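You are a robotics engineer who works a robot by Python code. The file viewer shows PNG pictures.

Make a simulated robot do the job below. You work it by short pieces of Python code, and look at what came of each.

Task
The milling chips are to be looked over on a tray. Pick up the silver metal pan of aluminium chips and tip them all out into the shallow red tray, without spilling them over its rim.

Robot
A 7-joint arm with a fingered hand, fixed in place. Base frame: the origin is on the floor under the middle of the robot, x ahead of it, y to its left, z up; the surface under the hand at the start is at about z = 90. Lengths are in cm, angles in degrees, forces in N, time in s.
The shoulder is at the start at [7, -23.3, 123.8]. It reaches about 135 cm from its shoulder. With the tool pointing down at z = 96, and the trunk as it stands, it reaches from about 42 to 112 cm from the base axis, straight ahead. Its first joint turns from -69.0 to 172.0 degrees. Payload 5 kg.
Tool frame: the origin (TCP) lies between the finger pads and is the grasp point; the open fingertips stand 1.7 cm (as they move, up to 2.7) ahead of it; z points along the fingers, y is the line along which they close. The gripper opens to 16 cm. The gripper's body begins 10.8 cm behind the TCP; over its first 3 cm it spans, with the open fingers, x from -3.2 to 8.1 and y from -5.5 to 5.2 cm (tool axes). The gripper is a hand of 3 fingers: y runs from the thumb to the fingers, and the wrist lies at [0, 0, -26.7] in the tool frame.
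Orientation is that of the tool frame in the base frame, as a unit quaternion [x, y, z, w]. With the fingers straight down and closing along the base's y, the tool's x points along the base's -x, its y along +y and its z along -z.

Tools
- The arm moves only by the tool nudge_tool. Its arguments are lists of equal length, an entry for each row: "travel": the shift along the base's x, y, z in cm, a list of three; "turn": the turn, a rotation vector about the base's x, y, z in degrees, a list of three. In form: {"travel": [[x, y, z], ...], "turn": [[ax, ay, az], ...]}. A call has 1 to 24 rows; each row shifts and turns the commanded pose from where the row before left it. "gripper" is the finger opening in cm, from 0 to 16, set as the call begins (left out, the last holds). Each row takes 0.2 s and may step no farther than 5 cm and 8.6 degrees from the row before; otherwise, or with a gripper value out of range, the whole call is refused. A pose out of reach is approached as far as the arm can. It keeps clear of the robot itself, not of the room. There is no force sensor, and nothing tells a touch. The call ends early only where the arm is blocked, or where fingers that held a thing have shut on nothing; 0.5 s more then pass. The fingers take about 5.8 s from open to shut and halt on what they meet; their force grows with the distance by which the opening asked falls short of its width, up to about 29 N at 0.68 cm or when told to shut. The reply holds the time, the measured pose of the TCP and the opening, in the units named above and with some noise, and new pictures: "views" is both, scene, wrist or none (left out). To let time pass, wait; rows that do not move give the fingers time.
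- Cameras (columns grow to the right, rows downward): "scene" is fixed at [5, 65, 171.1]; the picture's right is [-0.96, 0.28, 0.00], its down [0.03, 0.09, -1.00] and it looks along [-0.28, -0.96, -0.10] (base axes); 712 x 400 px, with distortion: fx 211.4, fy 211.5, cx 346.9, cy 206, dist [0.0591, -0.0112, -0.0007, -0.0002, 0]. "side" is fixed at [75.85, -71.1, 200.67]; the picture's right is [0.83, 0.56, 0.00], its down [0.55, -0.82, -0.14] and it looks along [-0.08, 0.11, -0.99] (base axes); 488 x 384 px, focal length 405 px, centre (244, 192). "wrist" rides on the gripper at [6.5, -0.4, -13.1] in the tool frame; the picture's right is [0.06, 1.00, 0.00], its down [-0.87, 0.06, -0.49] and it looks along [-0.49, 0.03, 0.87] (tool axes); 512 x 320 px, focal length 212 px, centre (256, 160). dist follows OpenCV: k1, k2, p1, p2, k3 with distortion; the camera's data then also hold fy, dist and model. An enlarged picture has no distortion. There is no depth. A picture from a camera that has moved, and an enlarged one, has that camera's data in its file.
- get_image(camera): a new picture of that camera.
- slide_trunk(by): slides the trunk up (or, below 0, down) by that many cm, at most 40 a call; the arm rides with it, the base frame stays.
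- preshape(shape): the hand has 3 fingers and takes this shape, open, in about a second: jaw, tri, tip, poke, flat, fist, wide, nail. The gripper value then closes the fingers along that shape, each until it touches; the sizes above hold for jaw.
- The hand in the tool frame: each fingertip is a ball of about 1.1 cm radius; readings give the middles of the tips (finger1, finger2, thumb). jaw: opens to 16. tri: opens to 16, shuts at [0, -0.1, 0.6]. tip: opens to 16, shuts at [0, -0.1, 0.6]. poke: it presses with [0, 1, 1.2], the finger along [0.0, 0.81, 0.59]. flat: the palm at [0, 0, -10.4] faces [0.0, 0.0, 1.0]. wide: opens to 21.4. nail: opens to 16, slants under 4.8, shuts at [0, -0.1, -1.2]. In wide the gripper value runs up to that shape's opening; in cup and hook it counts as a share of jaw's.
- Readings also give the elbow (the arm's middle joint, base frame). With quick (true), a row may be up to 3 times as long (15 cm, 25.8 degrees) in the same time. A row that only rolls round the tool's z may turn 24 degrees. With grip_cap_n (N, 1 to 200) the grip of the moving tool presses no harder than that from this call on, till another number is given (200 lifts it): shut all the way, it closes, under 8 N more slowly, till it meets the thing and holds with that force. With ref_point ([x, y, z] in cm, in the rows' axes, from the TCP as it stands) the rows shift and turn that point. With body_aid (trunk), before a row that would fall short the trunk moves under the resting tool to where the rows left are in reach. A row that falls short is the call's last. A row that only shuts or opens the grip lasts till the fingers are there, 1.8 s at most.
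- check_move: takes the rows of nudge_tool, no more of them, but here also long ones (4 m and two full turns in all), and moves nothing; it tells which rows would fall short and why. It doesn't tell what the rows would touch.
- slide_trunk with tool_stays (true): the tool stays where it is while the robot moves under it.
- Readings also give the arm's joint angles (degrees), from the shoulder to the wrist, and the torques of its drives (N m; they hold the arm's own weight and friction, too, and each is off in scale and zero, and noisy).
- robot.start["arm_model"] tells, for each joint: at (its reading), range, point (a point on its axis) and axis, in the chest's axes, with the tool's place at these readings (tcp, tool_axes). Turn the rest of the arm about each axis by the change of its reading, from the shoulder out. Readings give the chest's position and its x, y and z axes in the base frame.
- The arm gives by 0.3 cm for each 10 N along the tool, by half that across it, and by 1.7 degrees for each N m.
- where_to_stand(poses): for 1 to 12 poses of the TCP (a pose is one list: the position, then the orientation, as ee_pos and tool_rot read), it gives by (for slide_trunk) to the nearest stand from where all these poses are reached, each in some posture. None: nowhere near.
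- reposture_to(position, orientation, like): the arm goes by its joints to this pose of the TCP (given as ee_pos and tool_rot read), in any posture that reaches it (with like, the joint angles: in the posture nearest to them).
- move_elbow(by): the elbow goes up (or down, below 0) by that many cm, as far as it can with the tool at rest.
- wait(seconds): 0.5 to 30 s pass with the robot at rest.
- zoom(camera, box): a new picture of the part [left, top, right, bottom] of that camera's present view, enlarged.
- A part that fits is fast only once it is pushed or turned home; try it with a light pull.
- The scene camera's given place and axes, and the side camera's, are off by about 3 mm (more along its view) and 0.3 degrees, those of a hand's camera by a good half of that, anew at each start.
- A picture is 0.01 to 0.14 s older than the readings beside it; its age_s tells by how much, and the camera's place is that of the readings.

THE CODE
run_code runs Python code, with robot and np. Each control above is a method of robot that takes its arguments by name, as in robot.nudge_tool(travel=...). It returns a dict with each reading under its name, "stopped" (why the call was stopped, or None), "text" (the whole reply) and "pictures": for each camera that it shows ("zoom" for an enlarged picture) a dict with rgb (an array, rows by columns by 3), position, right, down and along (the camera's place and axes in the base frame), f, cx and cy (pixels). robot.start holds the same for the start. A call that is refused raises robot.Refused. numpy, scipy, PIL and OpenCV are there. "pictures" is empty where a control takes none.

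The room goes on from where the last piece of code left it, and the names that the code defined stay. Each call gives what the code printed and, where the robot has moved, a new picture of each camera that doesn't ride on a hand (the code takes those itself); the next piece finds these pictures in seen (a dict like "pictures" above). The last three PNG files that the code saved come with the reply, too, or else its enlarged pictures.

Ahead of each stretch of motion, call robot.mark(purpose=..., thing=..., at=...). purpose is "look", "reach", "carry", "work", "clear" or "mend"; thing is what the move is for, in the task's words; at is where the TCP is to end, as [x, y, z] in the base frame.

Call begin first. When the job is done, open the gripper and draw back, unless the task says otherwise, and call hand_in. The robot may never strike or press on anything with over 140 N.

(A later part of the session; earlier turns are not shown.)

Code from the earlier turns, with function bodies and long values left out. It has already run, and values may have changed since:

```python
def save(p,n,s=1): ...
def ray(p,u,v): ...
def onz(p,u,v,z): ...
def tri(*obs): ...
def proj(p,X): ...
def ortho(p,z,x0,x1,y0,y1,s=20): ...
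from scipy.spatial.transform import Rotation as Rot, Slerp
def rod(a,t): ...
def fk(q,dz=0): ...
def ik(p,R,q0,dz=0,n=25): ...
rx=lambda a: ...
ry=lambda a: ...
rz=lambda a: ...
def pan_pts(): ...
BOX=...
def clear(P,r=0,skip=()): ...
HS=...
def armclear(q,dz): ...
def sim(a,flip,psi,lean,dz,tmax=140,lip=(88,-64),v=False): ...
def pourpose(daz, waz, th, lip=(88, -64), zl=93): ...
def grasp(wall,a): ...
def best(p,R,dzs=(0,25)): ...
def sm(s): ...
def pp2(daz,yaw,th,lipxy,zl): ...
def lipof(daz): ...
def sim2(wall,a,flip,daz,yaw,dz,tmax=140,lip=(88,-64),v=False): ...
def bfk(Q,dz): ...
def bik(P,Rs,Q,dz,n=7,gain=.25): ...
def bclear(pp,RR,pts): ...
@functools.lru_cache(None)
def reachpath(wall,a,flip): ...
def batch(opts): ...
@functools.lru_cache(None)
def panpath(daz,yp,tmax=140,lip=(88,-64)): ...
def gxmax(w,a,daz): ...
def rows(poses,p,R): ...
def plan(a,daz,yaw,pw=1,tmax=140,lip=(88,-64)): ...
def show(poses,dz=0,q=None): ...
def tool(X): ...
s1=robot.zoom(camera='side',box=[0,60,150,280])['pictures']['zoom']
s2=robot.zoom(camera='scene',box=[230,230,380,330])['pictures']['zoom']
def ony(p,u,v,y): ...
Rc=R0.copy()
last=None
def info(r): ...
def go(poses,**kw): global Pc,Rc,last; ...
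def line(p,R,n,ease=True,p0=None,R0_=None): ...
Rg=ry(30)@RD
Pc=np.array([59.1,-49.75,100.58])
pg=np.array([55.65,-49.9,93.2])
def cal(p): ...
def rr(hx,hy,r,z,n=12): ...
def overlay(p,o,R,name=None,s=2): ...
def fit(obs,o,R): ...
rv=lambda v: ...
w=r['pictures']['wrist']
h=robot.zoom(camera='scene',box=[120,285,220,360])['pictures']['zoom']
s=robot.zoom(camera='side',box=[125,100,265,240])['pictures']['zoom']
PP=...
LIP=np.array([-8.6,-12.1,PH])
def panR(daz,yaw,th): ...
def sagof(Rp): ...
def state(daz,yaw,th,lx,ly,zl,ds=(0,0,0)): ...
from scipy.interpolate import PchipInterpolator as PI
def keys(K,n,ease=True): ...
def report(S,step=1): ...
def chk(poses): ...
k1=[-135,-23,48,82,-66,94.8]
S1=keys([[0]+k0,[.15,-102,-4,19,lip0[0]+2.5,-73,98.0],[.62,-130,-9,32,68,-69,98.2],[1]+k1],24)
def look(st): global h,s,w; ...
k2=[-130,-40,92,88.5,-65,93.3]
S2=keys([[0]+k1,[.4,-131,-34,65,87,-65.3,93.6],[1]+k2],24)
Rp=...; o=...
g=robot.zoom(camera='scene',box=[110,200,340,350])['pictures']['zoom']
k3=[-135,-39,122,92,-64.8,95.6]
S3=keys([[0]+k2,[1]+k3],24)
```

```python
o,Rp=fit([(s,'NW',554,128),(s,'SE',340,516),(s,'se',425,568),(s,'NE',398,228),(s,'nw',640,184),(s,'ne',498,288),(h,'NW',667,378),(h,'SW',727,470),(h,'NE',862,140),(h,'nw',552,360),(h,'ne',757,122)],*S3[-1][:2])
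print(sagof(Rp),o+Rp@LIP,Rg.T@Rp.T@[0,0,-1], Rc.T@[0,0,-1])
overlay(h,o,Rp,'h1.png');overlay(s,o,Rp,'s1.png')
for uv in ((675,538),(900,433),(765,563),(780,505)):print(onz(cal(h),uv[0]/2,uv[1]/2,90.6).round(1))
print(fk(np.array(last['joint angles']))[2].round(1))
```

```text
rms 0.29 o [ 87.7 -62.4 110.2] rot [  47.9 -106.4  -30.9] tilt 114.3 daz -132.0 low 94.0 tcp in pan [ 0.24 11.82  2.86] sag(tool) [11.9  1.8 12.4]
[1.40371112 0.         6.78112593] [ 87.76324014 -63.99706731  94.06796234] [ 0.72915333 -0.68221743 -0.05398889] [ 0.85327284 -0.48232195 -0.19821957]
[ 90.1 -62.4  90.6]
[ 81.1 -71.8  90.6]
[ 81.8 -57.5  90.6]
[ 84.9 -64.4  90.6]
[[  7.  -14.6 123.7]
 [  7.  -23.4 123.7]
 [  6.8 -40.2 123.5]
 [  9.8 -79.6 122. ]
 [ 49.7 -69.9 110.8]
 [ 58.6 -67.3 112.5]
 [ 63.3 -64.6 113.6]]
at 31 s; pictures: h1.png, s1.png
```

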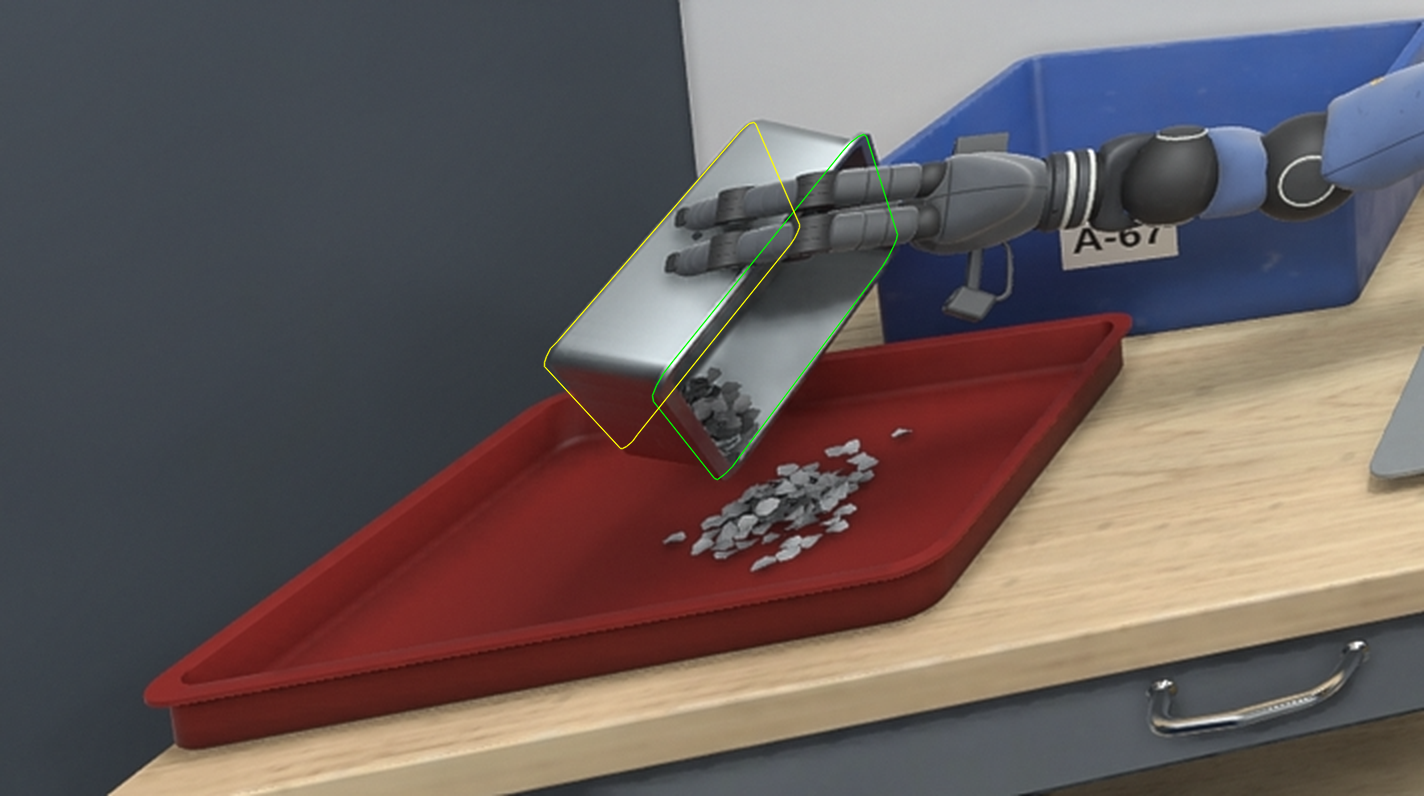

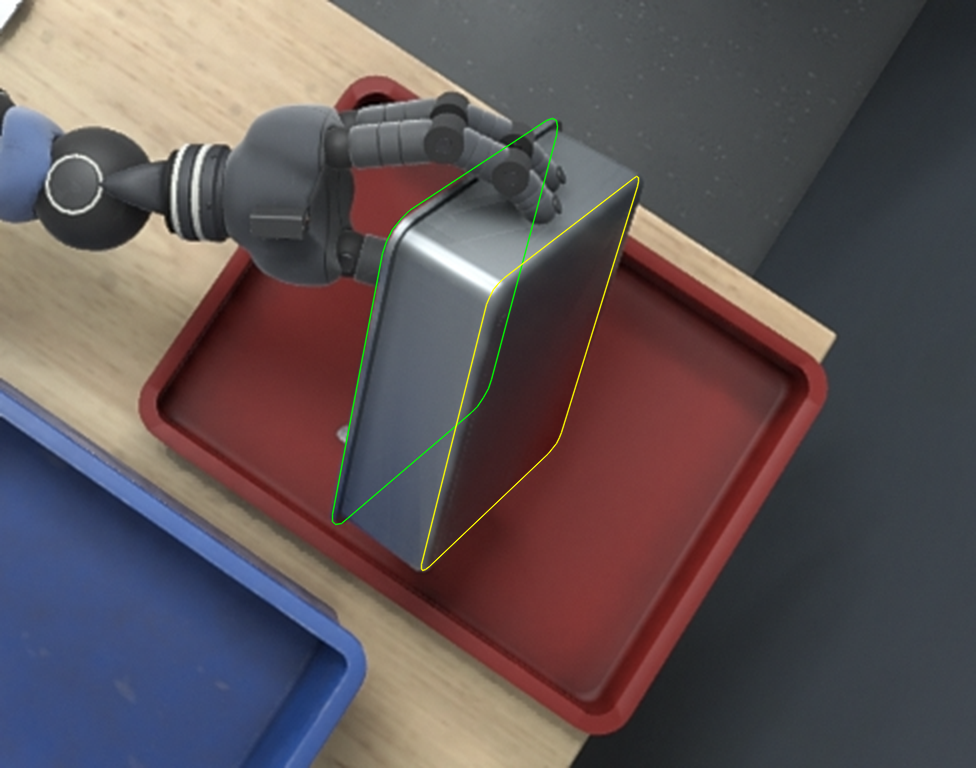

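```python
def decomp(o,R):
    g=R.T@[0,0,-1];daz=np.degrees(np.arctan2(g[1],g[0]));th=np.degrees(np.arccos(R[2,2]))
    Y=R@panR(daz,0,th).T;l=o+R@LIP
    return [daz,np.degrees(np.arctan2(Y[1,0],Y[0,0])),th,l[0],l[1],(PP@R.T+o)[:,2].min()]
sag_model=sagof
sagof=lambda R:np.zeros(3)
TP=Rp.T@(Pc-o)
sg=np.degrees(Rot.from_matrix(Rc.T@Rp@Rg).as_rotvec()).tolist()
kc=decomp(o,Rp)+sg;print(np.round(kc,1),TP)
def armclear(q,dz):
    p,R,pts,_=fk(q,dz)
    P=np.vstack([HS[:,:3]@R.T+p,[pts[3]+(pts[4]-pts[3])*s for s in np.linspace(0,1,10)]]);r=np.r_[HS[:,3],np.linspace(7,4.8,10)]
    return clear(P,r)
for k4 in ([-135,-42,134,90,-64,96],[-135,-42,140,90,-64,97],[-135,-42,145,90,-64,98]):
    S4=keys([[0]+kc,[1]+k4+sg],12);report(S4,3);chk([x[2:] for x in S4])
    p,R=S4[-1][2:]
    for ex in (5,10):
        R_=R@rv(np.array(sg)+[ex,0,0])@Rg.T;print('  extra lag',ex,np.round(decomp(p-R_@TP,R_),1))
```

```text
[-131.5  -48.4  114.3   87.8  -64.    94.    11.7    1.8   12.5] [ 0.31304788 11.84251893  2.77618043]
0 tilt 115 [ 81.3 -54.8 117.3] pan (4.1, 'table') hand (8.0, 'bin') arm (4.0, 'gauge') [-50.  89.  33. 108.  27.  15.  27.] 0.0 el [ 10. -80. 122.]
3 tilt 119 [ 79.9 -54.5 117.1] pan (4.2, 'bin') hand (7.6, 'bin') arm (4.0, 'gauge') [-48.  89.  28. 108.  34.  16.  24.] 0.0 el [ 10. -80. 122.]
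6 tilt 127 [ 77.9 -54.3 116.4] pan (4.3, 'bin') hand (7.5, 'bin') arm (6.1, 'bin') [-49.  92.  21. 107.  48.  18.  21.] 0.0 el [ 12. -79. 123.]
9 tilt 133 [ 76.4 -54.1 115.6] pan (4.4, 'bin') hand (6.8, 'rimW') arm (5.0, 'table') [-53.  98.  15. 105.  64.  18.  21.] 0.0 el [ 16. -79. 126.]
11 tilt 134 [ 76.1 -54.1 115.4] pan (4.4, 'bin') hand (6.4, 'rimW') arm (4.2, 'table') [-54. 100.  13. 104.  68.  17.  21.] 0.0 el [ 18. -79. 127.]
max step 0.7 2.4 every row is in reach
  extra lag 5 [-134.2  -47.5  131.3   88.3  -64.8   95.3]
  extra lag 10 [-133.7  -52.4  128.5   86.5  -65.4   94.6]
0 tilt 115 [ 81.3 -54.8 117.4] pan (4.1, 'table') hand (8.0, 'bin') arm (3.9, 'gauge') [-50.  89.  33. 108.  27.  15.  26.] 0.0 el [ 10. -80. 122.]
3 tilt 121 [ 79.3 -54.6 117.1] pan (4.2, 'bin') hand (7.5, 'bin') arm (3.8, 'gauge') [-48.  89.  27. 108.  36.  17.  23.] 0.0 el [ 10. -80. 122.]
6 tilt 130 [ 76.6 -54.3 116.3] pan (4.3, 'bin') hand (7.4, 'bin') arm (6.2, 'bin') [-50.  94.  18. 106.  55.  18.  21.] 0.0 el [ 13. -79. 124.]
9 tilt 138 [ 74.5 -54.2 115.2] pan (4.3, 'bin') hand (5.5, 'rimW') arm (1.9, 'table') [-60. 101.  16. 103.  75.  17.  20.] 0.0 el [ 19. -78. 127.]
11 tilt 140 [ 74.1 -54.2 114.9] pan (4.3, 'bin') hand (5.0, 'rimW') arm (0.9, 'table') [-62. 102.  17. 102.  79.  17.  20.] 0.0 el [ 20. -78. 127.]
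max step 1.0 3.2 every row is in reach
  extra lag 5 [-133.5  -48.7  137.3   88.4  -64.8   96.1]
  extra lag 10 [-132.4  -54.6  134.4   86.7  -65.4   95.3]
0 tilt 115 [ 81.2 -54.8 117.4] pan (4.1, 'table') hand (8.0, 'bin') arm (3.9, 'gauge') [-50.  89.  33. 108.  27.  15.  26.] 0.0 el [ 10. -80. 122.]
3 tilt 122 [ 78.8 -54.6 117.2] pan (4.2, 'bin') hand (7.5, 'bin') arm (3.7, 'gauge') [-49.  89.  26. 108.  38.  17.  22.] 0.0 el [ 10. -80. 122.]
6 tilt 133 [ 75.5 -54.3 116.2] pan (4.3, 'bin') hand (7.2, 'rimW') arm (4.8, 'scale') [-52.  96.  16. 106.  62.  19.  20.] 0.0 el [ 15. -79. 125.]
9 tilt 143 [ 73.1 -54.3 114.8] pan (4.3, 'bin') hand (4.3, 'table') arm (-0.5, 'table') [-66. 103.  18. 101.  83.  18.  19.] 0.0 el [ 21. -78. 126.]
11 tilt 145 [ 72.6 -54.3 114.5] pan (4.3, 'bin') hand (3.3, 'table') arm (0.6, 'table') [-66. 104.  20. 100.  84.  18.  18.] 2.7 el [ 22. -78. 127.]
max step 1.2 3.8 every row is in reach
  extra lag 5 [-132.8  -50.   142.2   88.5  -64.7   97. ]
  extra lag 10 [-131.1  -56.9  139.3   86.9  -65.4   96. ]
at 31 s; pictures: scene, side
```

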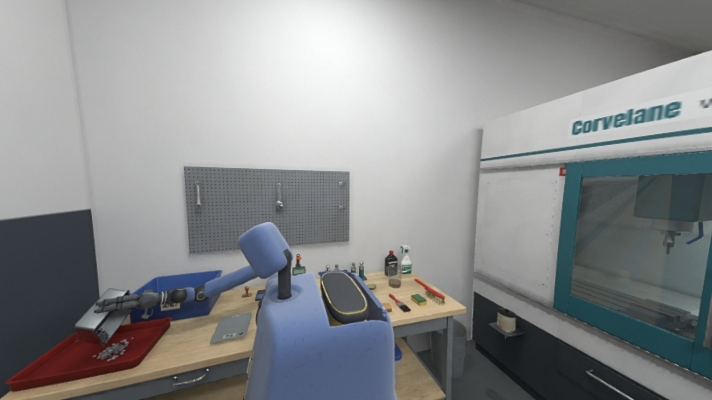

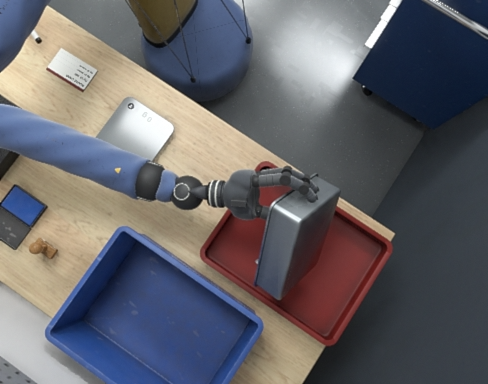

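```python
k4=[-135,-45,135,91,-64,96.4]
S4=keys([[0]+kc,[1]+k4+sg],18);report(S4,6);chk([x[2:] for x in S4])
robot.mark(purpose='work',thing='tip the aluminium chips into the shallow red tray',at=S4[-1][2].round(1).tolist())
r=go([x[2:] for x in S4],views='wrist')
h=robot.zoom(camera='scene',box=[40,275,230,385])['pictures']['zoom'];save(h,'h1.png',2)
h2=robot.zoom(camera='scene',box=[70,300,150,370])['pictures']['zoom'];save(h2,'h2.png',2)
s=robot.zoom(camera='side',box=[155,130,400,355])['pictures']['zoom'];overlay(s,*S4[-1][:2],'s1.png');
```

```text
0 tilt 115 [ 81.4 -54.8 117.4] pan (4.1, 'table') hand (8.0, 'bin') arm (4.0, 'gauge') [-50.  89.  33. 108.  27.  15.  27.] 0.0 el [ 10. -80. 122.]
6 tilt 122 [ 79.7 -54.3 117. ] pan (4.4, 'bin') hand (8.1, 'bin') arm (5.2, 'gauge') [-48.  91.  25. 108.  39.  15.  22.] 0.0 el [ 11. -80. 123.]
12 tilt 130 [ 78.  -53.7 116.2] pan (4.7, 'bin') hand (7.7, 'rimW') arm (6.5, 'table') [-51.  98.  16. 106.  59.  14.  20.] 0.0 el [ 16. -79. 126.]
17 tilt 135 [ 77.3 -53.4 115.5] pan (4.8, 'bin') hand (6.4, 'rimW') arm (3.9, 'table') [-56. 103.  14. 104.  71.  12.  19.] 0.0 el [ 20. -78. 128.]
max step 0.4 1.5 every row is in reach
None {'t': 34.9, 'ee_pos': [77.34, -53.09, 115.4], 'tool_rot': [-0.081, 0.511, 0.353, 0.779], 'width': 0.21, 'fingertips': [[1.54, 1.04, 0.57], [-1.46, 0.6, 0.43], [-0.08, -1.16, 0.31]], 'joint angles': [-57.8, 100.5, 18.2, 105.9, 67.5, 13.3, 16.6], 'joint torques': [23.45, 25.26, 21.28, 1.91, 2.51, -0.16, -0.54], 'elbow': [18.58, -78.36, 127.14], 'chest position': [0.37, -0.67, 123.76]}
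at 35 s; pictures: scene, side, h1.png, h2.png, s1.png
```

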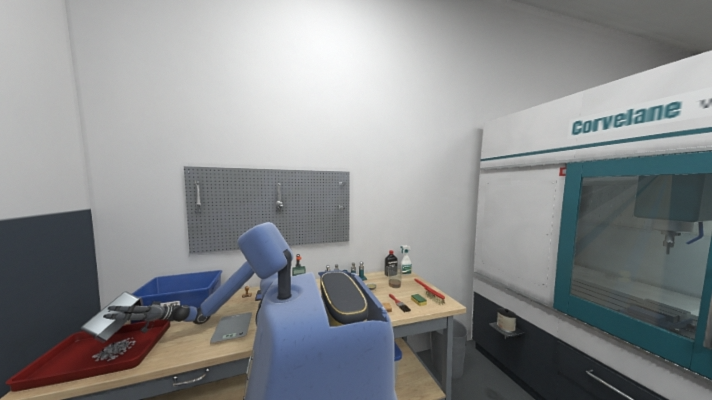

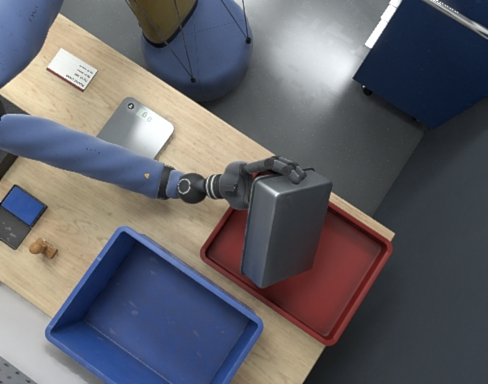

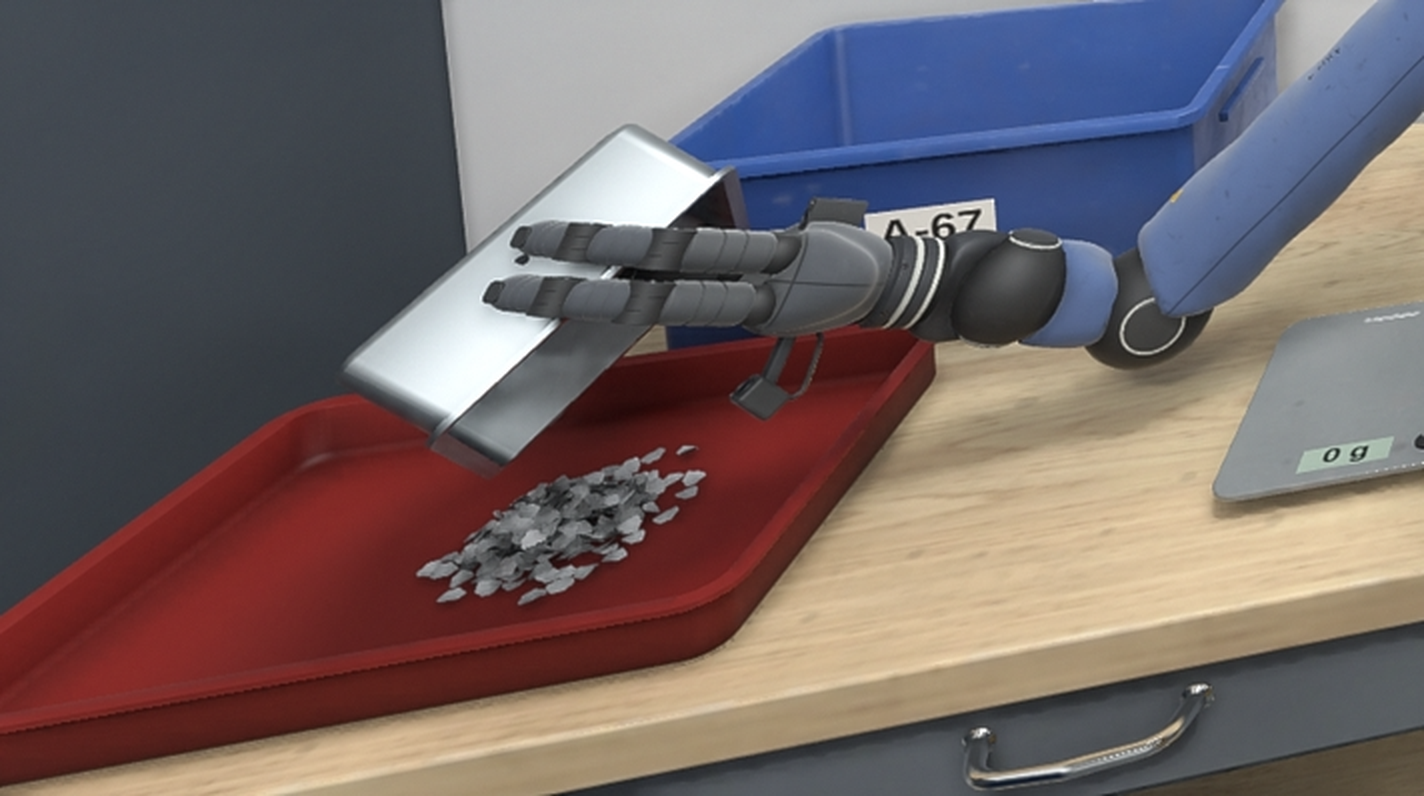

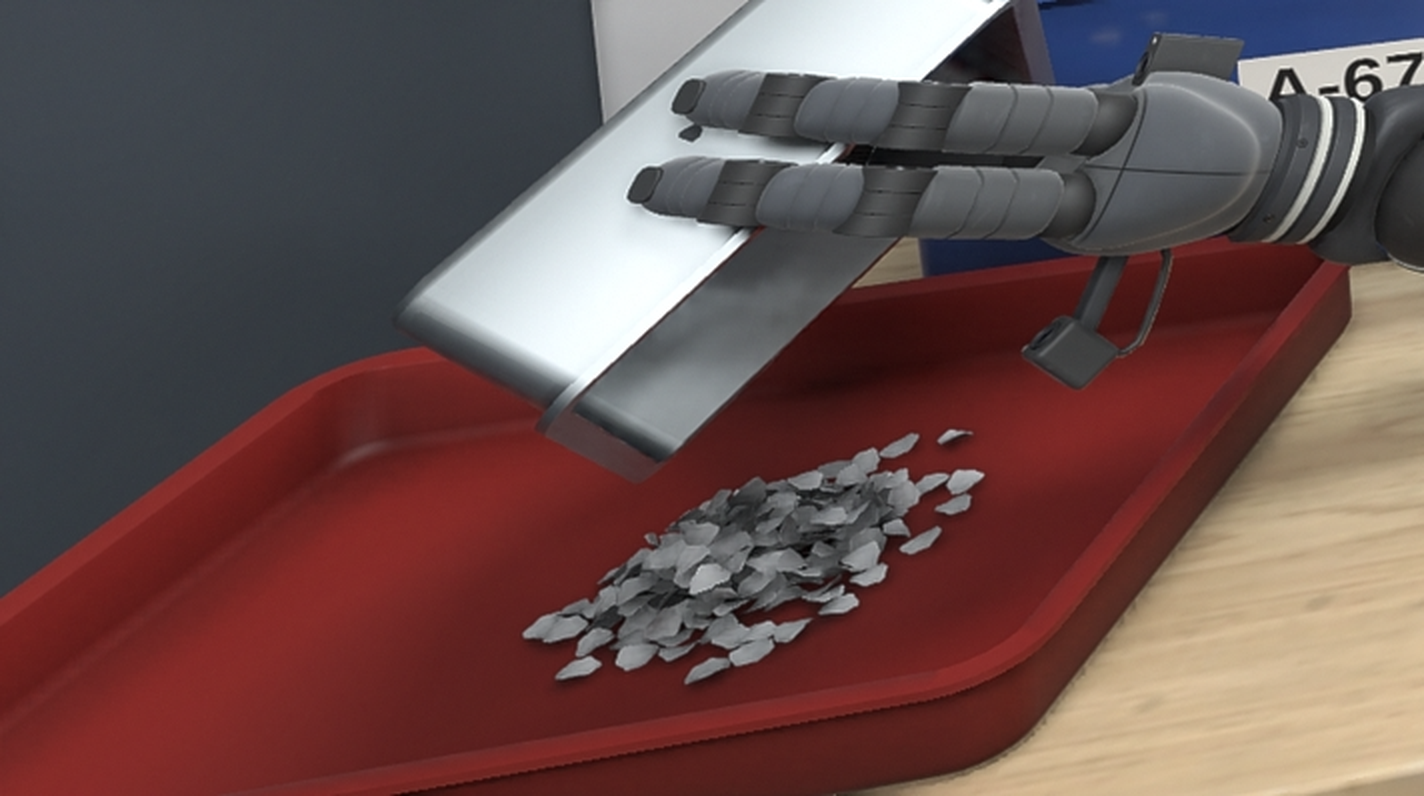

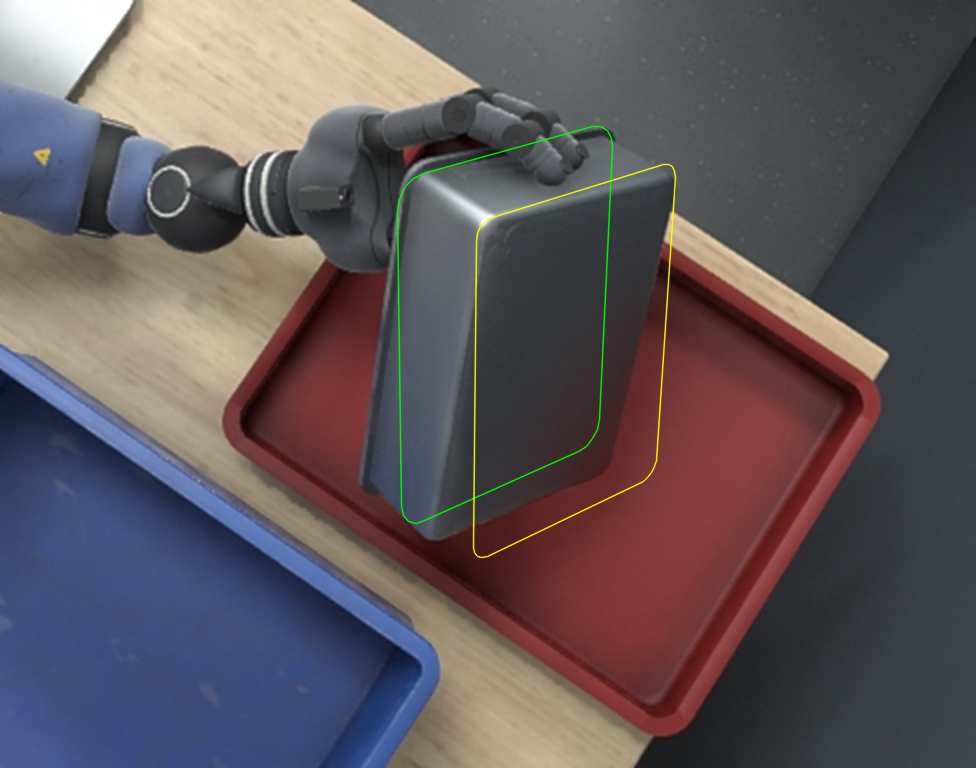

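```python
from scipy.spatial.transform import RotationSpline
def through(K,n,ramp=3):
    ts=np.array([0]+[k[0] for k in K]);P=np.array([Pc]+[k[1] for k in K]);Rs=[Rc]+[k[2] for k in K]
    Rm=Rs[len(Rs)//2];V=np.array([Rot.from_matrix(R@Rm.T).as_rotvec() for R in Rs])
    f=PI(ts,np.c_[P,V]);v=np.minimum(1,np.minimum(np.arange(n)+.6,n-np.arange(n)-.4)/ramp);ss=np.cumsum(v)/v.sum()
    return [(f(s)[:3],Rot.from_rotvec(f(s)[3:]).as_matrix()@Rm) for s in ss]
B1=through([(.4,S3[-1][2]+[2,0.5,3.5],S3[-1][3]),(1,S2[-1][2]+[0,0.5,4],S2[-1][3])],15)
def rep2(poses,sags):
    q=np.array(last['joint angles'])
    for i,(p,R) in enumerate(poses):
        q,e=ik(p,R,q);L=[]
        for sg_ in sags:
            R_=R@rv(sg_)@Rg.T;L.append(clear(PP@R_.T+p-R_@TP))
        print(i,p.round(1),L,armclear(q,0),q.round(0),round(e,1),fk(q)[2][3].round(0))
rep2(B1,([20,2,12],[0,1,10]));chk(B1)
robot.mark(purpose='carry',thing='emptied silver metal pan, back to its place',at=[55.65,-49.9,93.2])
r=go(B1,views='wrist')
w=r['pictures']['wrist'];save(w,'w2.png',2)
h=robot.zoom(camera='scene',box=[40,280,160,375])['pictures']['zoom'];save(h,'h1.png',2)
s=robot.zoom(camera='side',box=[185,140,410,355])['pictures']['zoom'];save(s,'s1.png',2)
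```

```text
0 [ 77.6 -53.4 115.8] [(4.5, 'bin'), (5.4, 'bin')] (4.7, 'table') [-56. 101.  16. 105.  68.  13.  19.] 0.0 [ 19. -78. 127.]
1 [ 78.3 -53.5 116.6] [(4.5, 'bin'), (5.4, 'bin')] (6.2, 'bin') [-52. 100.  14. 105.  64.  13.  20.] 0.0 [ 18. -78. 128.]
2 [ 79.5 -53.7 117.9] [(4.5, 'bin'), (5.4, 'bin')] (5.9, 'bin') [-46.  99.  12. 106.  57.  13.  23.] 0.0 [ 16. -79. 128.]
3 [ 80.8 -53.9 119.2] [(4.4, 'bin'), (5.4, 'bin')] (5.6, 'bin') [-39.  97.  11. 106.  48.  13.  26.] 0.0 [ 15. -79. 127.]
4 [ 82.  -54.1 120.2] [(4.4, 'bin'), (5.4, 'bin')] (5.9, 'bin') [-32.  96.   9. 107.  40.  13.  28.] 0.0 [ 14. -79. 127.]
5 [ 83.1 -54.3 120.8] [(4.3, 'bin'), (5.4, 'bin')] (6.8, 'bin') [-26.  95.   8. 107.  31.  13.  31.] 0.0 [ 13. -79. 127.]
6 [ 84.2 -54.4 121. ] [(4.2, 'bin'), (5.2, 'bin')] (7.7, 'knob') [-22.  95.   7. 107.  24.  12.  33.] 0.0 [ 12. -79. 127.]
7 [ 85.1 -54.6 121.2] [(4.2, 'bin'), (5.0, 'bin')] (8.1, 'knob') [-19.  96.   7. 106.  18.  12.  36.] 0.0 [ 13. -79. 128.]
8 [ 86.1 -54.7 121.4] [(4.2, 'bin'), (4.8, 'bin')] (9.3, 'knob') [-18.  98.   7. 106.  14.  12.  40.] 0.0 [ 13. -79. 130.]
9 [ 86.9 -54.8 121.5] [(4.3, 'bin'), (4.6, 'bin')] (11.2, 'knob') [-17. 101.   7. 105.  10.  12.  45.] 0.0 [ 14. -78. 133.]
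10 [ 87.8 -54.9 121.6] [(4.6, 'bin'), (4.4, 'bin')] (13.6, 'knob') [-17. 104.   7. 104.   6.  12.  49.] 0.0 [ 15. -78. 136.]
11 [ 88.5 -55.1 121.7] [(4.7, 'bin'), (4.1, 'bin')] (16.3, 'knob') [-18. 107.   8. 102.   2.  13.  54.] 0.0 [ 16. -77. 139.]
12 [ 89.1 -55.1 121.7] [(4.8, 'bin'), (4.0, 'bin')] (19.0, 'knob') [-18. 110.   9. 101.  -1.  15.  58.] 0.0 [ 17. -76. 142.]
13 [ 89.4 -55.2 121.8] [(5.0, 'bin'), (3.9, 'bin')] (20.7, 'knob') [-19. 112.   9. 100.  -3.  16.  60.] 0.0 [ 18. -75. 143.]
14 [ 89.6 -55.2 121.8] [(5.1, 'bin'), (3.9, 'bin')] (21.1, 'bin') [-19. 113.   9. 100.  -4.  16.  61.] 0.0 [ 18. -75. 144.]
max step 1.8 5.4 every row is in reach
None {'t': 38.3, 'ee_pos': [89.78, -55.08, 121.67], 'tool_rot': [0.127, 0.821, 0.337, 0.442], 'width': 0.18, 'fingertips': [[1.51, 0.82, 0.54], [-1.47, 0.53, 0.5], [0.01, -1.31, 0.38]], 'joint angles': [-20.7, 109.6, 16.0, 100.9, -10.2, 15.1, 58.0], 'joint torques': [26.5, 44.68, 26.3, -4.31, 2.65, -0.88, -0.44], 'elbow': [17.73, -76.21, 141.09], 'chest position': [0.4, -0.75, 123.68]}
at 38 s; pictures: scene, side, w2.png, h1.png, s1.png
```

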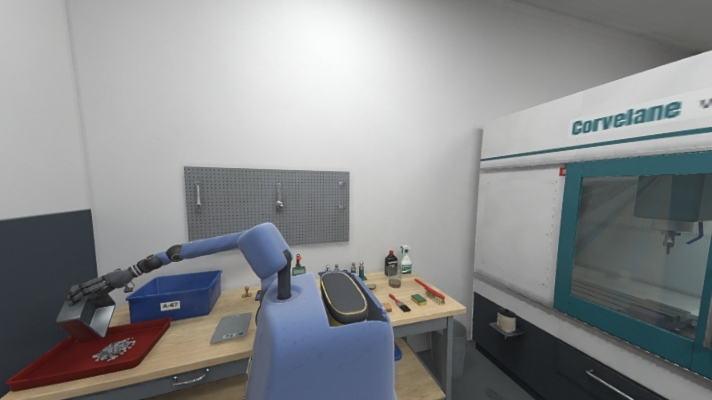

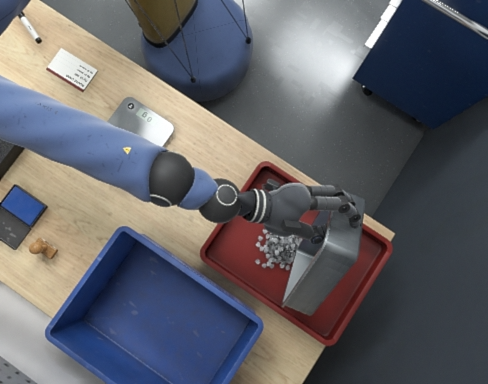

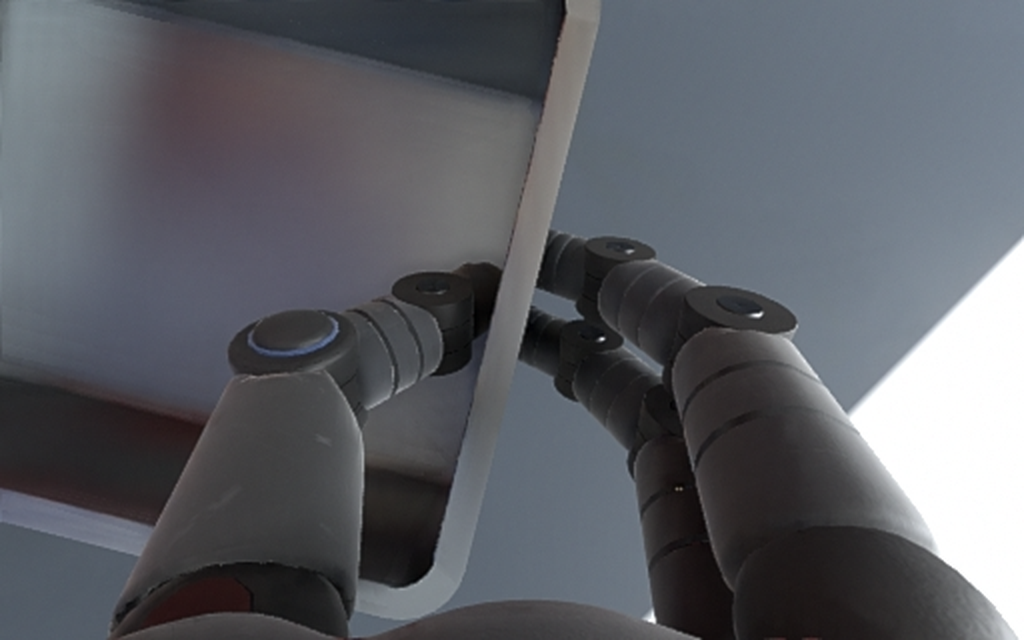

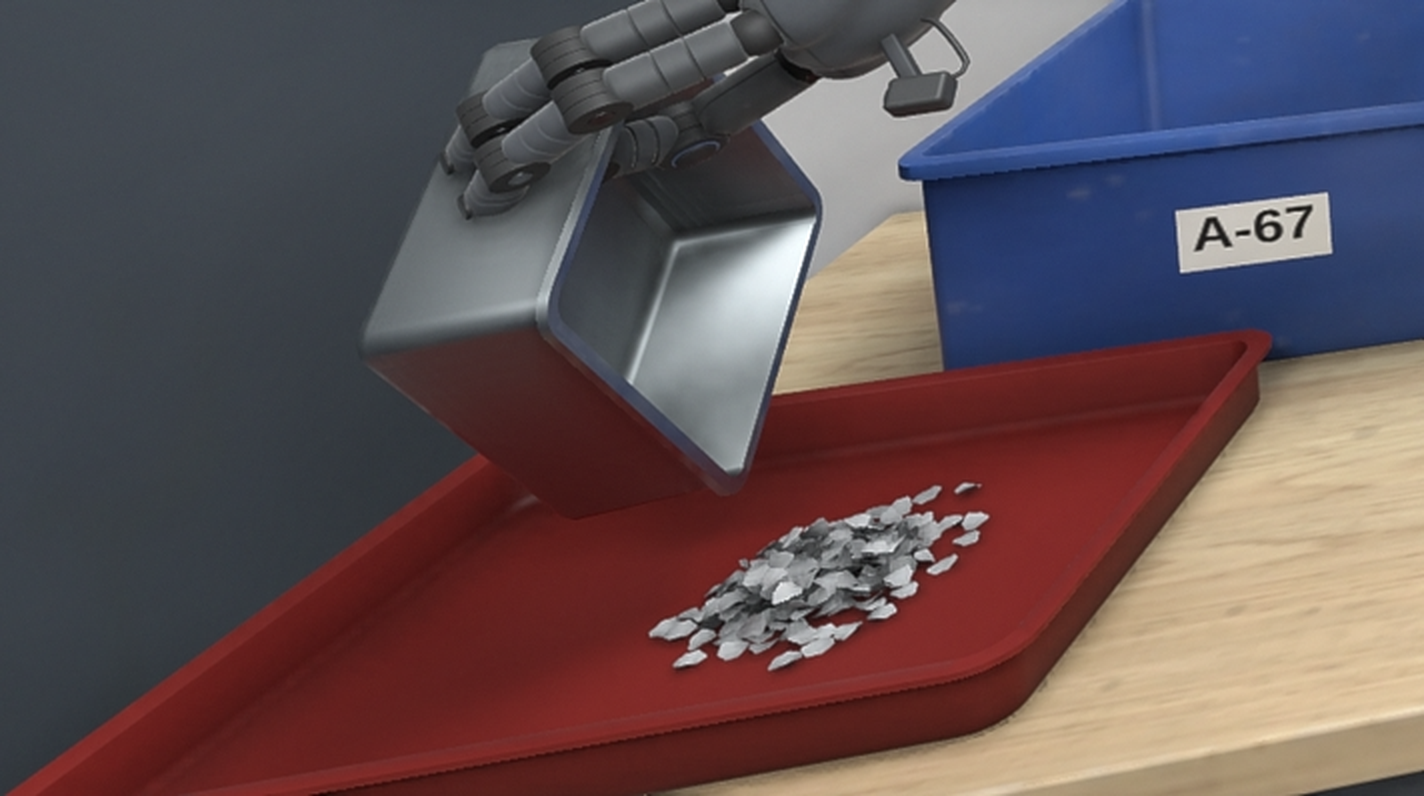

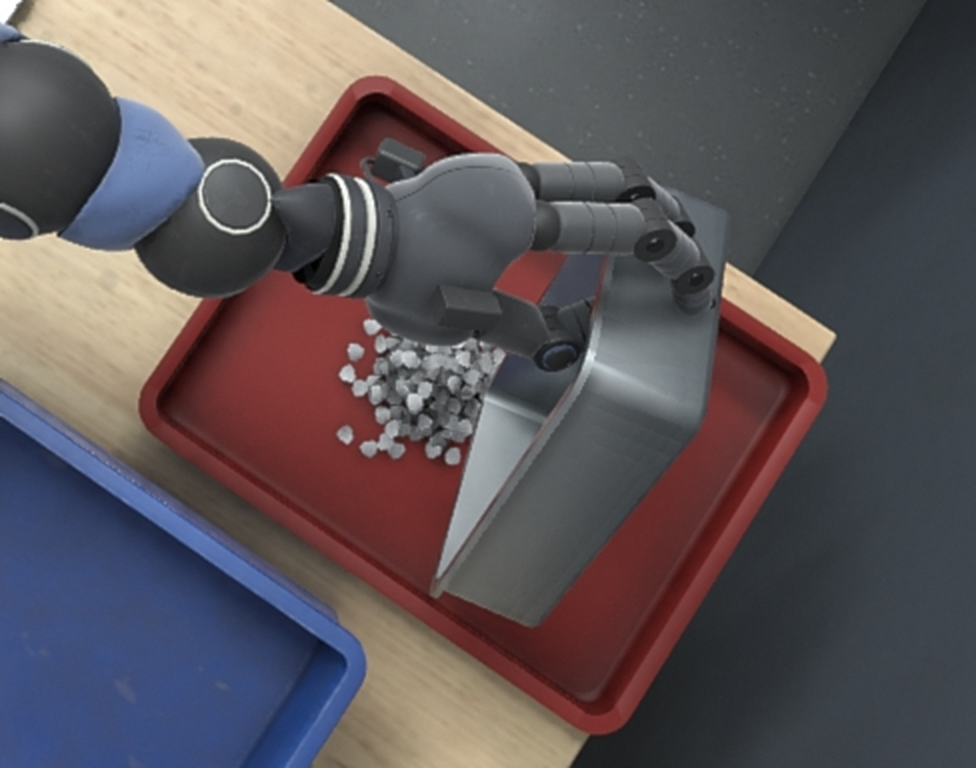

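```python
B2=line(S1[16][2]+[0,0,3],S1[16][3],14)
rep2(B2[1::2],([-22,1,2],[-8,1,6]));chk(B2)
r=go(B2,views='wrist')
w=r['pictures']['wrist'];save(w,'w2.png',2)
h=robot.zoom(camera='scene',box=[40,280,160,375])['pictures']['zoom'];save(h,'h1.png',2)
s=robot.zoom(camera='side',box=[185,140,410,355])['pictures']['zoom'];save(s,'s1.png',2)
```

```text
0 [ 89.3 -54.8 121.5] [(6.8, 'table'), (4.0, 'bin')] (20.7, 'knob') [-21. 112.  16.  99. -12.  18.  58.] 0.0 [ 18. -75. 143.]
1 [ 88.5 -53.7 120.8] [(6.7, 'table'), (4.4, 'bin')] (23.4, 'bin') [-21. 118.  15.  98. -18.  23.  60.] 0.0 [ 20. -73. 148.]
2 [ 87.6 -52.2 119.8] [(6.2, 'bin'), (5.6, 'bin')] (25.3, 'bin') [-23. 127.  14.  95. -25.  31.  61.] 0.0 [ 24. -68. 154.]
3 [ 86.5 -50.5 118.8] [(6.6, 'bin'), (7.6, 'bin')] (27.1, 'bin') [-27. 137.  14.  91. -32.  40.  59.] 0.0 [ 29. -61. 159.]
4 [ 85.5 -49.  117.8] [(7.7, 'bin'), (8.8, 'bin')] (27.3, 'rimN') [-31. 146.  13.  86. -40.  49.  55.] 0.0 [ 35. -54. 162.]
5 [ 84.8 -47.9 117.1] [(8.7, 'bin'), (9.9, 'bin')] (26.5, 'rimN') [-37. 147.  20.  81. -58.  52.  43.] 1.7 [ 39. -53. 160.]
6 [ 84.5 -47.5 116.9] [(9.2, 'bin'), (10.4, 'bin')] (26.5, 'rimN') [-41. 147.  27.  77. -70.  50.  35.] 1.3 [ 41. -53. 158.]
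max step 1.1 7.3 every row is in reach
None {'t': 41.5, 'ee_pos': [84.7, -47.42, 116.66], 'tool_rot': [0.046, 0.998, 0.028, -0.025], 'width': 0.16, 'fingertips': [[1.49, 0.6, 0.38], [-1.5, 0.65, 0.5], [0.07, -1.44, 0.51]], 'joint angles': [-42.0, 146.1, 31.6, 77.3, -74.3, 46.6, 34.0], 'joint torques': [43.04, 19.42, 13.82, -9.73, -0.65, -0.24, -0.28], 'elbow': [41.14, -52.95, 157.27], 'chest position': [0.66, -0.58, 123.73]}
at 41 s; pictures: scene, side, w2.png, h1.png, s1.png
```

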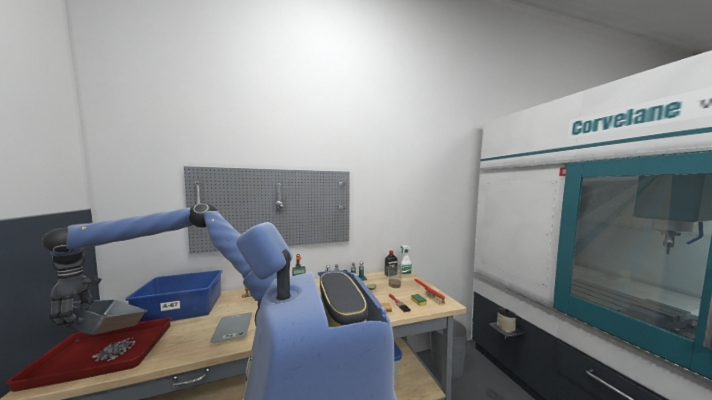

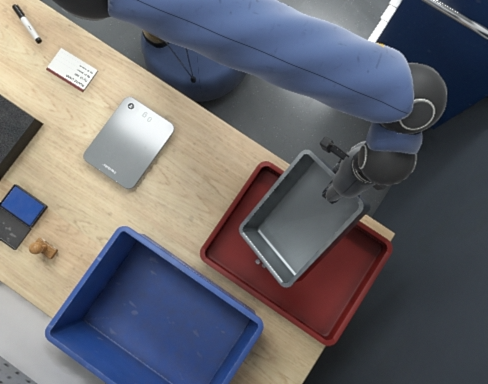

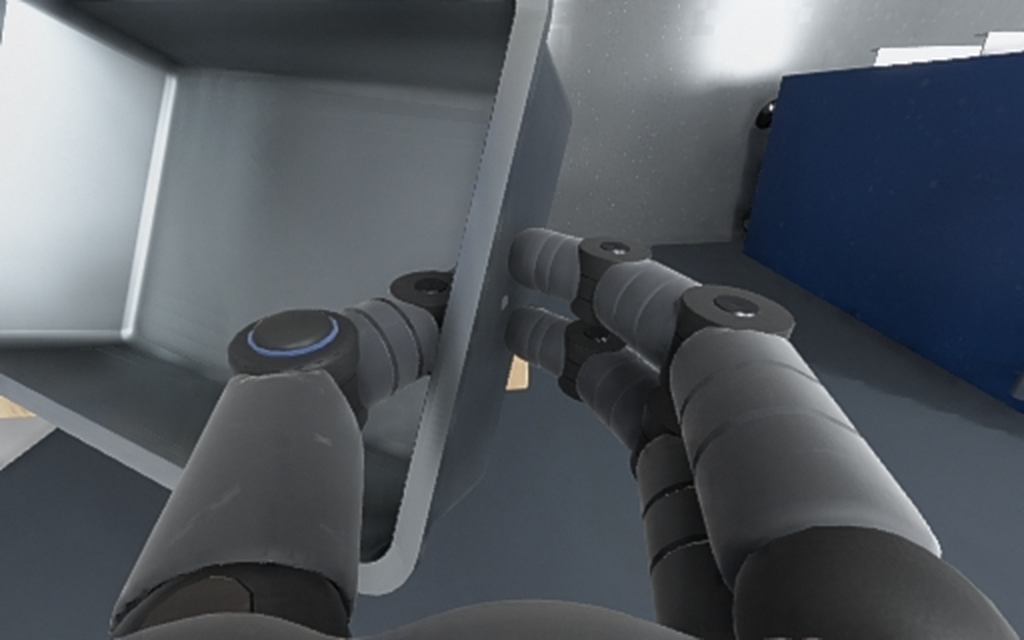

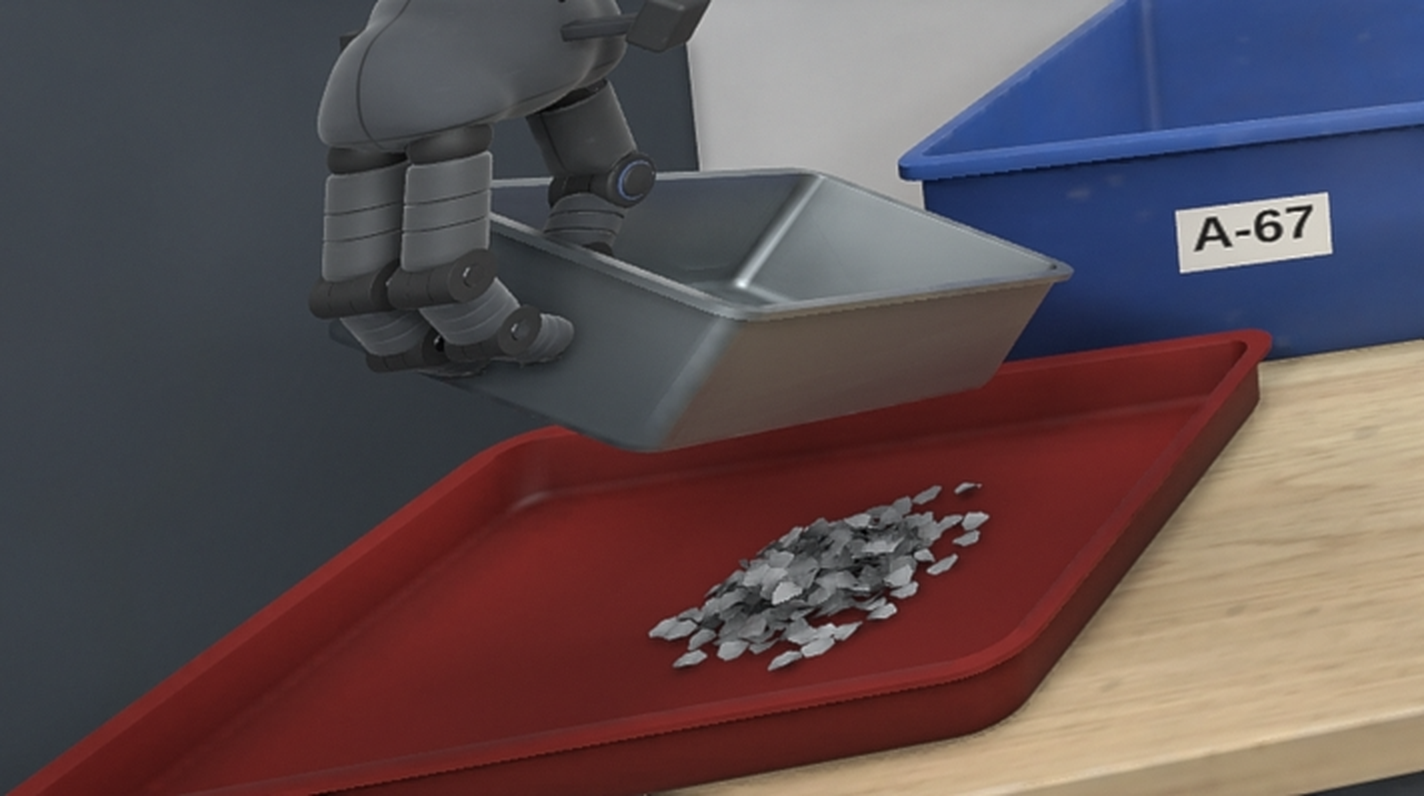

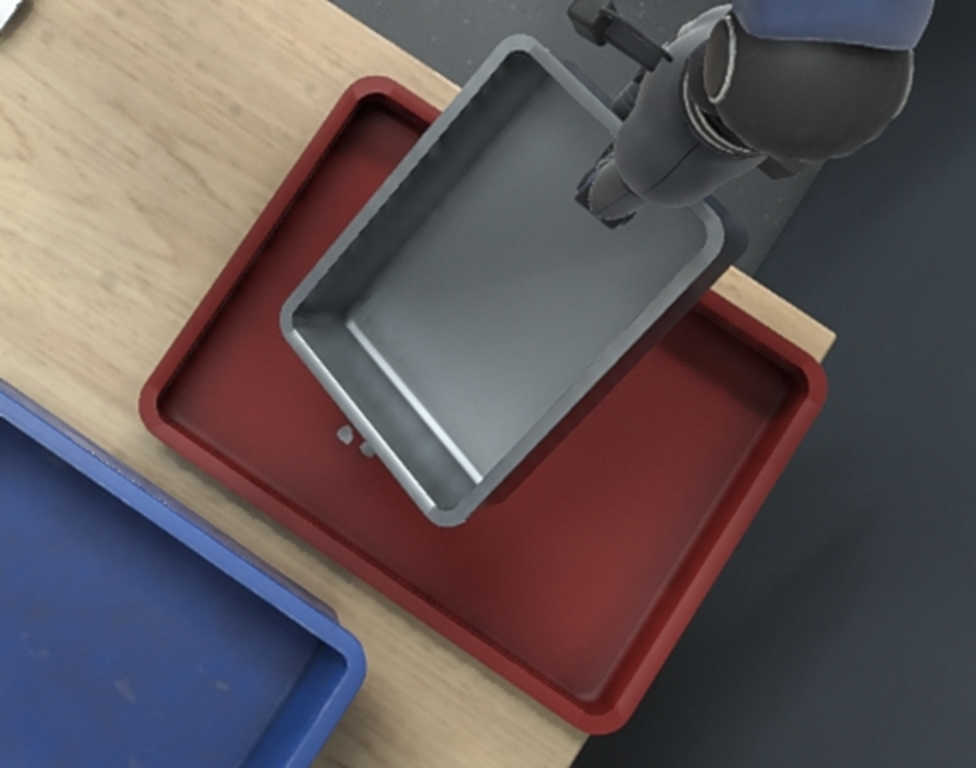

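```python
o,Rp=fit([(s,'NW',520,43),(s,'SW',287,322),(s,'SE',446,519),(s,'NE',716,240),(h,'NW',737,313),(h,'SW',1065,270),(h,'SE',808,173),(w,'se',128,338),(w,'sw',172,70),(w,'NE',385,578)],S1[16][0]+[0,0,3],S1[16][1])
TP=np.array([0.2,12.3,3.1])
Rh=rv([-6,0,5])@Rg
B3=through([(.55,S1[8][2]+[0,-.5,0],S1[8][3]),(.85,pg+[0.3,-0.5,13],rv([-4,-2,4])@Rg),(1,pg+[-.3,-0.5,9],Rh)],20)
rep2(B3[1::2],([-22,1,-4],));chk(B3)
r=go(B3,views='wrist')
w=r['pictures']['wrist'];save(w,'w2.png',2)
h=robot.zoom(camera='scene',box=[120,285,220,360])['pictures']['zoom'];save(h,'h1.png',2)
s=robot.zoom(camera='side',box=[125,100,265,240])['pictures']['zoom'];save(s,'s1.png',2)
```

```text
rms 0.16 o [ 84.6 -57.4 108.8] rot [ 24.1 -24.6 -12.1] tilt 34.3 daz -129.0 low 101.0 tcp in pan [1.000e-02 1.237e+01 2.970e+00] sag(tool) [-22.8   3.1  -0.3]
0 [ 83.  -47.6 116.6] [(8.8, 'bin')] (26.6, 'rimN') [-42. 146.  30.  78. -74.  48.  33.] 0.0 [ 41. -53. 157.]
1 [ 79.3 -47.8 115.7] [(7.1, 'rimW')] (25.8, 'rimN') [-39. 145.  28.  83. -75.  47.  33.] 0.0 [ 39. -54. 158.]
2 [ 75.4 -48.1 114.6] [(5.6, 'rimW')] (24.7, 'rimN') [-37. 144.  26.  88. -75.  47.  32.] 0.0 [ 38. -55. 159.]
3 [ 71.5 -48.4 113.3] [(5.5, 'rimW')] (23.2, 'rimN') [-35. 144.  24.  93. -75.  47.  32.] 0.0 [ 37. -55. 159.]
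4 [ 67.6 -48.8 111.8] [(5.6, 'rimW')] (21.5, 'rimN') [-34. 143.  22.  97. -76.  48.  32.] 0.0 [ 36. -56. 160.]
5 [ 63.4 -49.3 110.3] [(5.2, 'rimW')] (19.7, 'rimN') [-33. 143.  19. 101. -76.  48.  32.] 0.0 [ 35. -56. 160.]
6 [ 58.7 -50.  108.4] [(4.3, 'rimW')] (18.0, 'rimN') [-32. 143.  16. 106. -77.  48.  32.] 0.0 [ 34. -56. 161.]
7 [ 56.  -50.4 106.2] [(4.7, 'rimW')] (16.3, 'rimW') [-33. 144.  14. 108. -76.  47.  32.] 0.0 [ 35. -56. 160.]
8 [ 55.4 -50.4 103.5] [(3.9, 'table')] (13.9, 'rimW') [-36. 144.  14. 109. -75.  45.  34.] 0.0 [ 37. -55. 159.]
9 [ 55.4 -50.4 102.2] [(2.9, 'table')] (12.9, 'rimN') [-37. 144.  15. 109. -75.  44.  35.] 0.0 [ 38. -55. 158.]
max step 2.6 2.5 every row is in reach
None {'t': 46.0, 'ee_pos': [55.36, -50.16, 102.18], 'tool_rot': [-0.027, 0.964, -0.059, -0.257], 'width': 0.13, 'fingertips': [[1.45, 0.49, 0.46], [-1.51, 0.83, 0.49], [0.07, -1.44, 0.51]], 'joint angles': [-36.7, 143.7, 15.9, 110.4, -75.4, 44.0, 35.7], 'joint torques': [34.43, 23.3, 11.29, -6.34, -1.89, 0.2, -0.28], 'elbow': [37.22, -55.79, 158.58], 'chest position': [0.48, -0.49, 123.69]}
at 46 s; pictures: scene, side, w2.png, h1.png, s1.png
```

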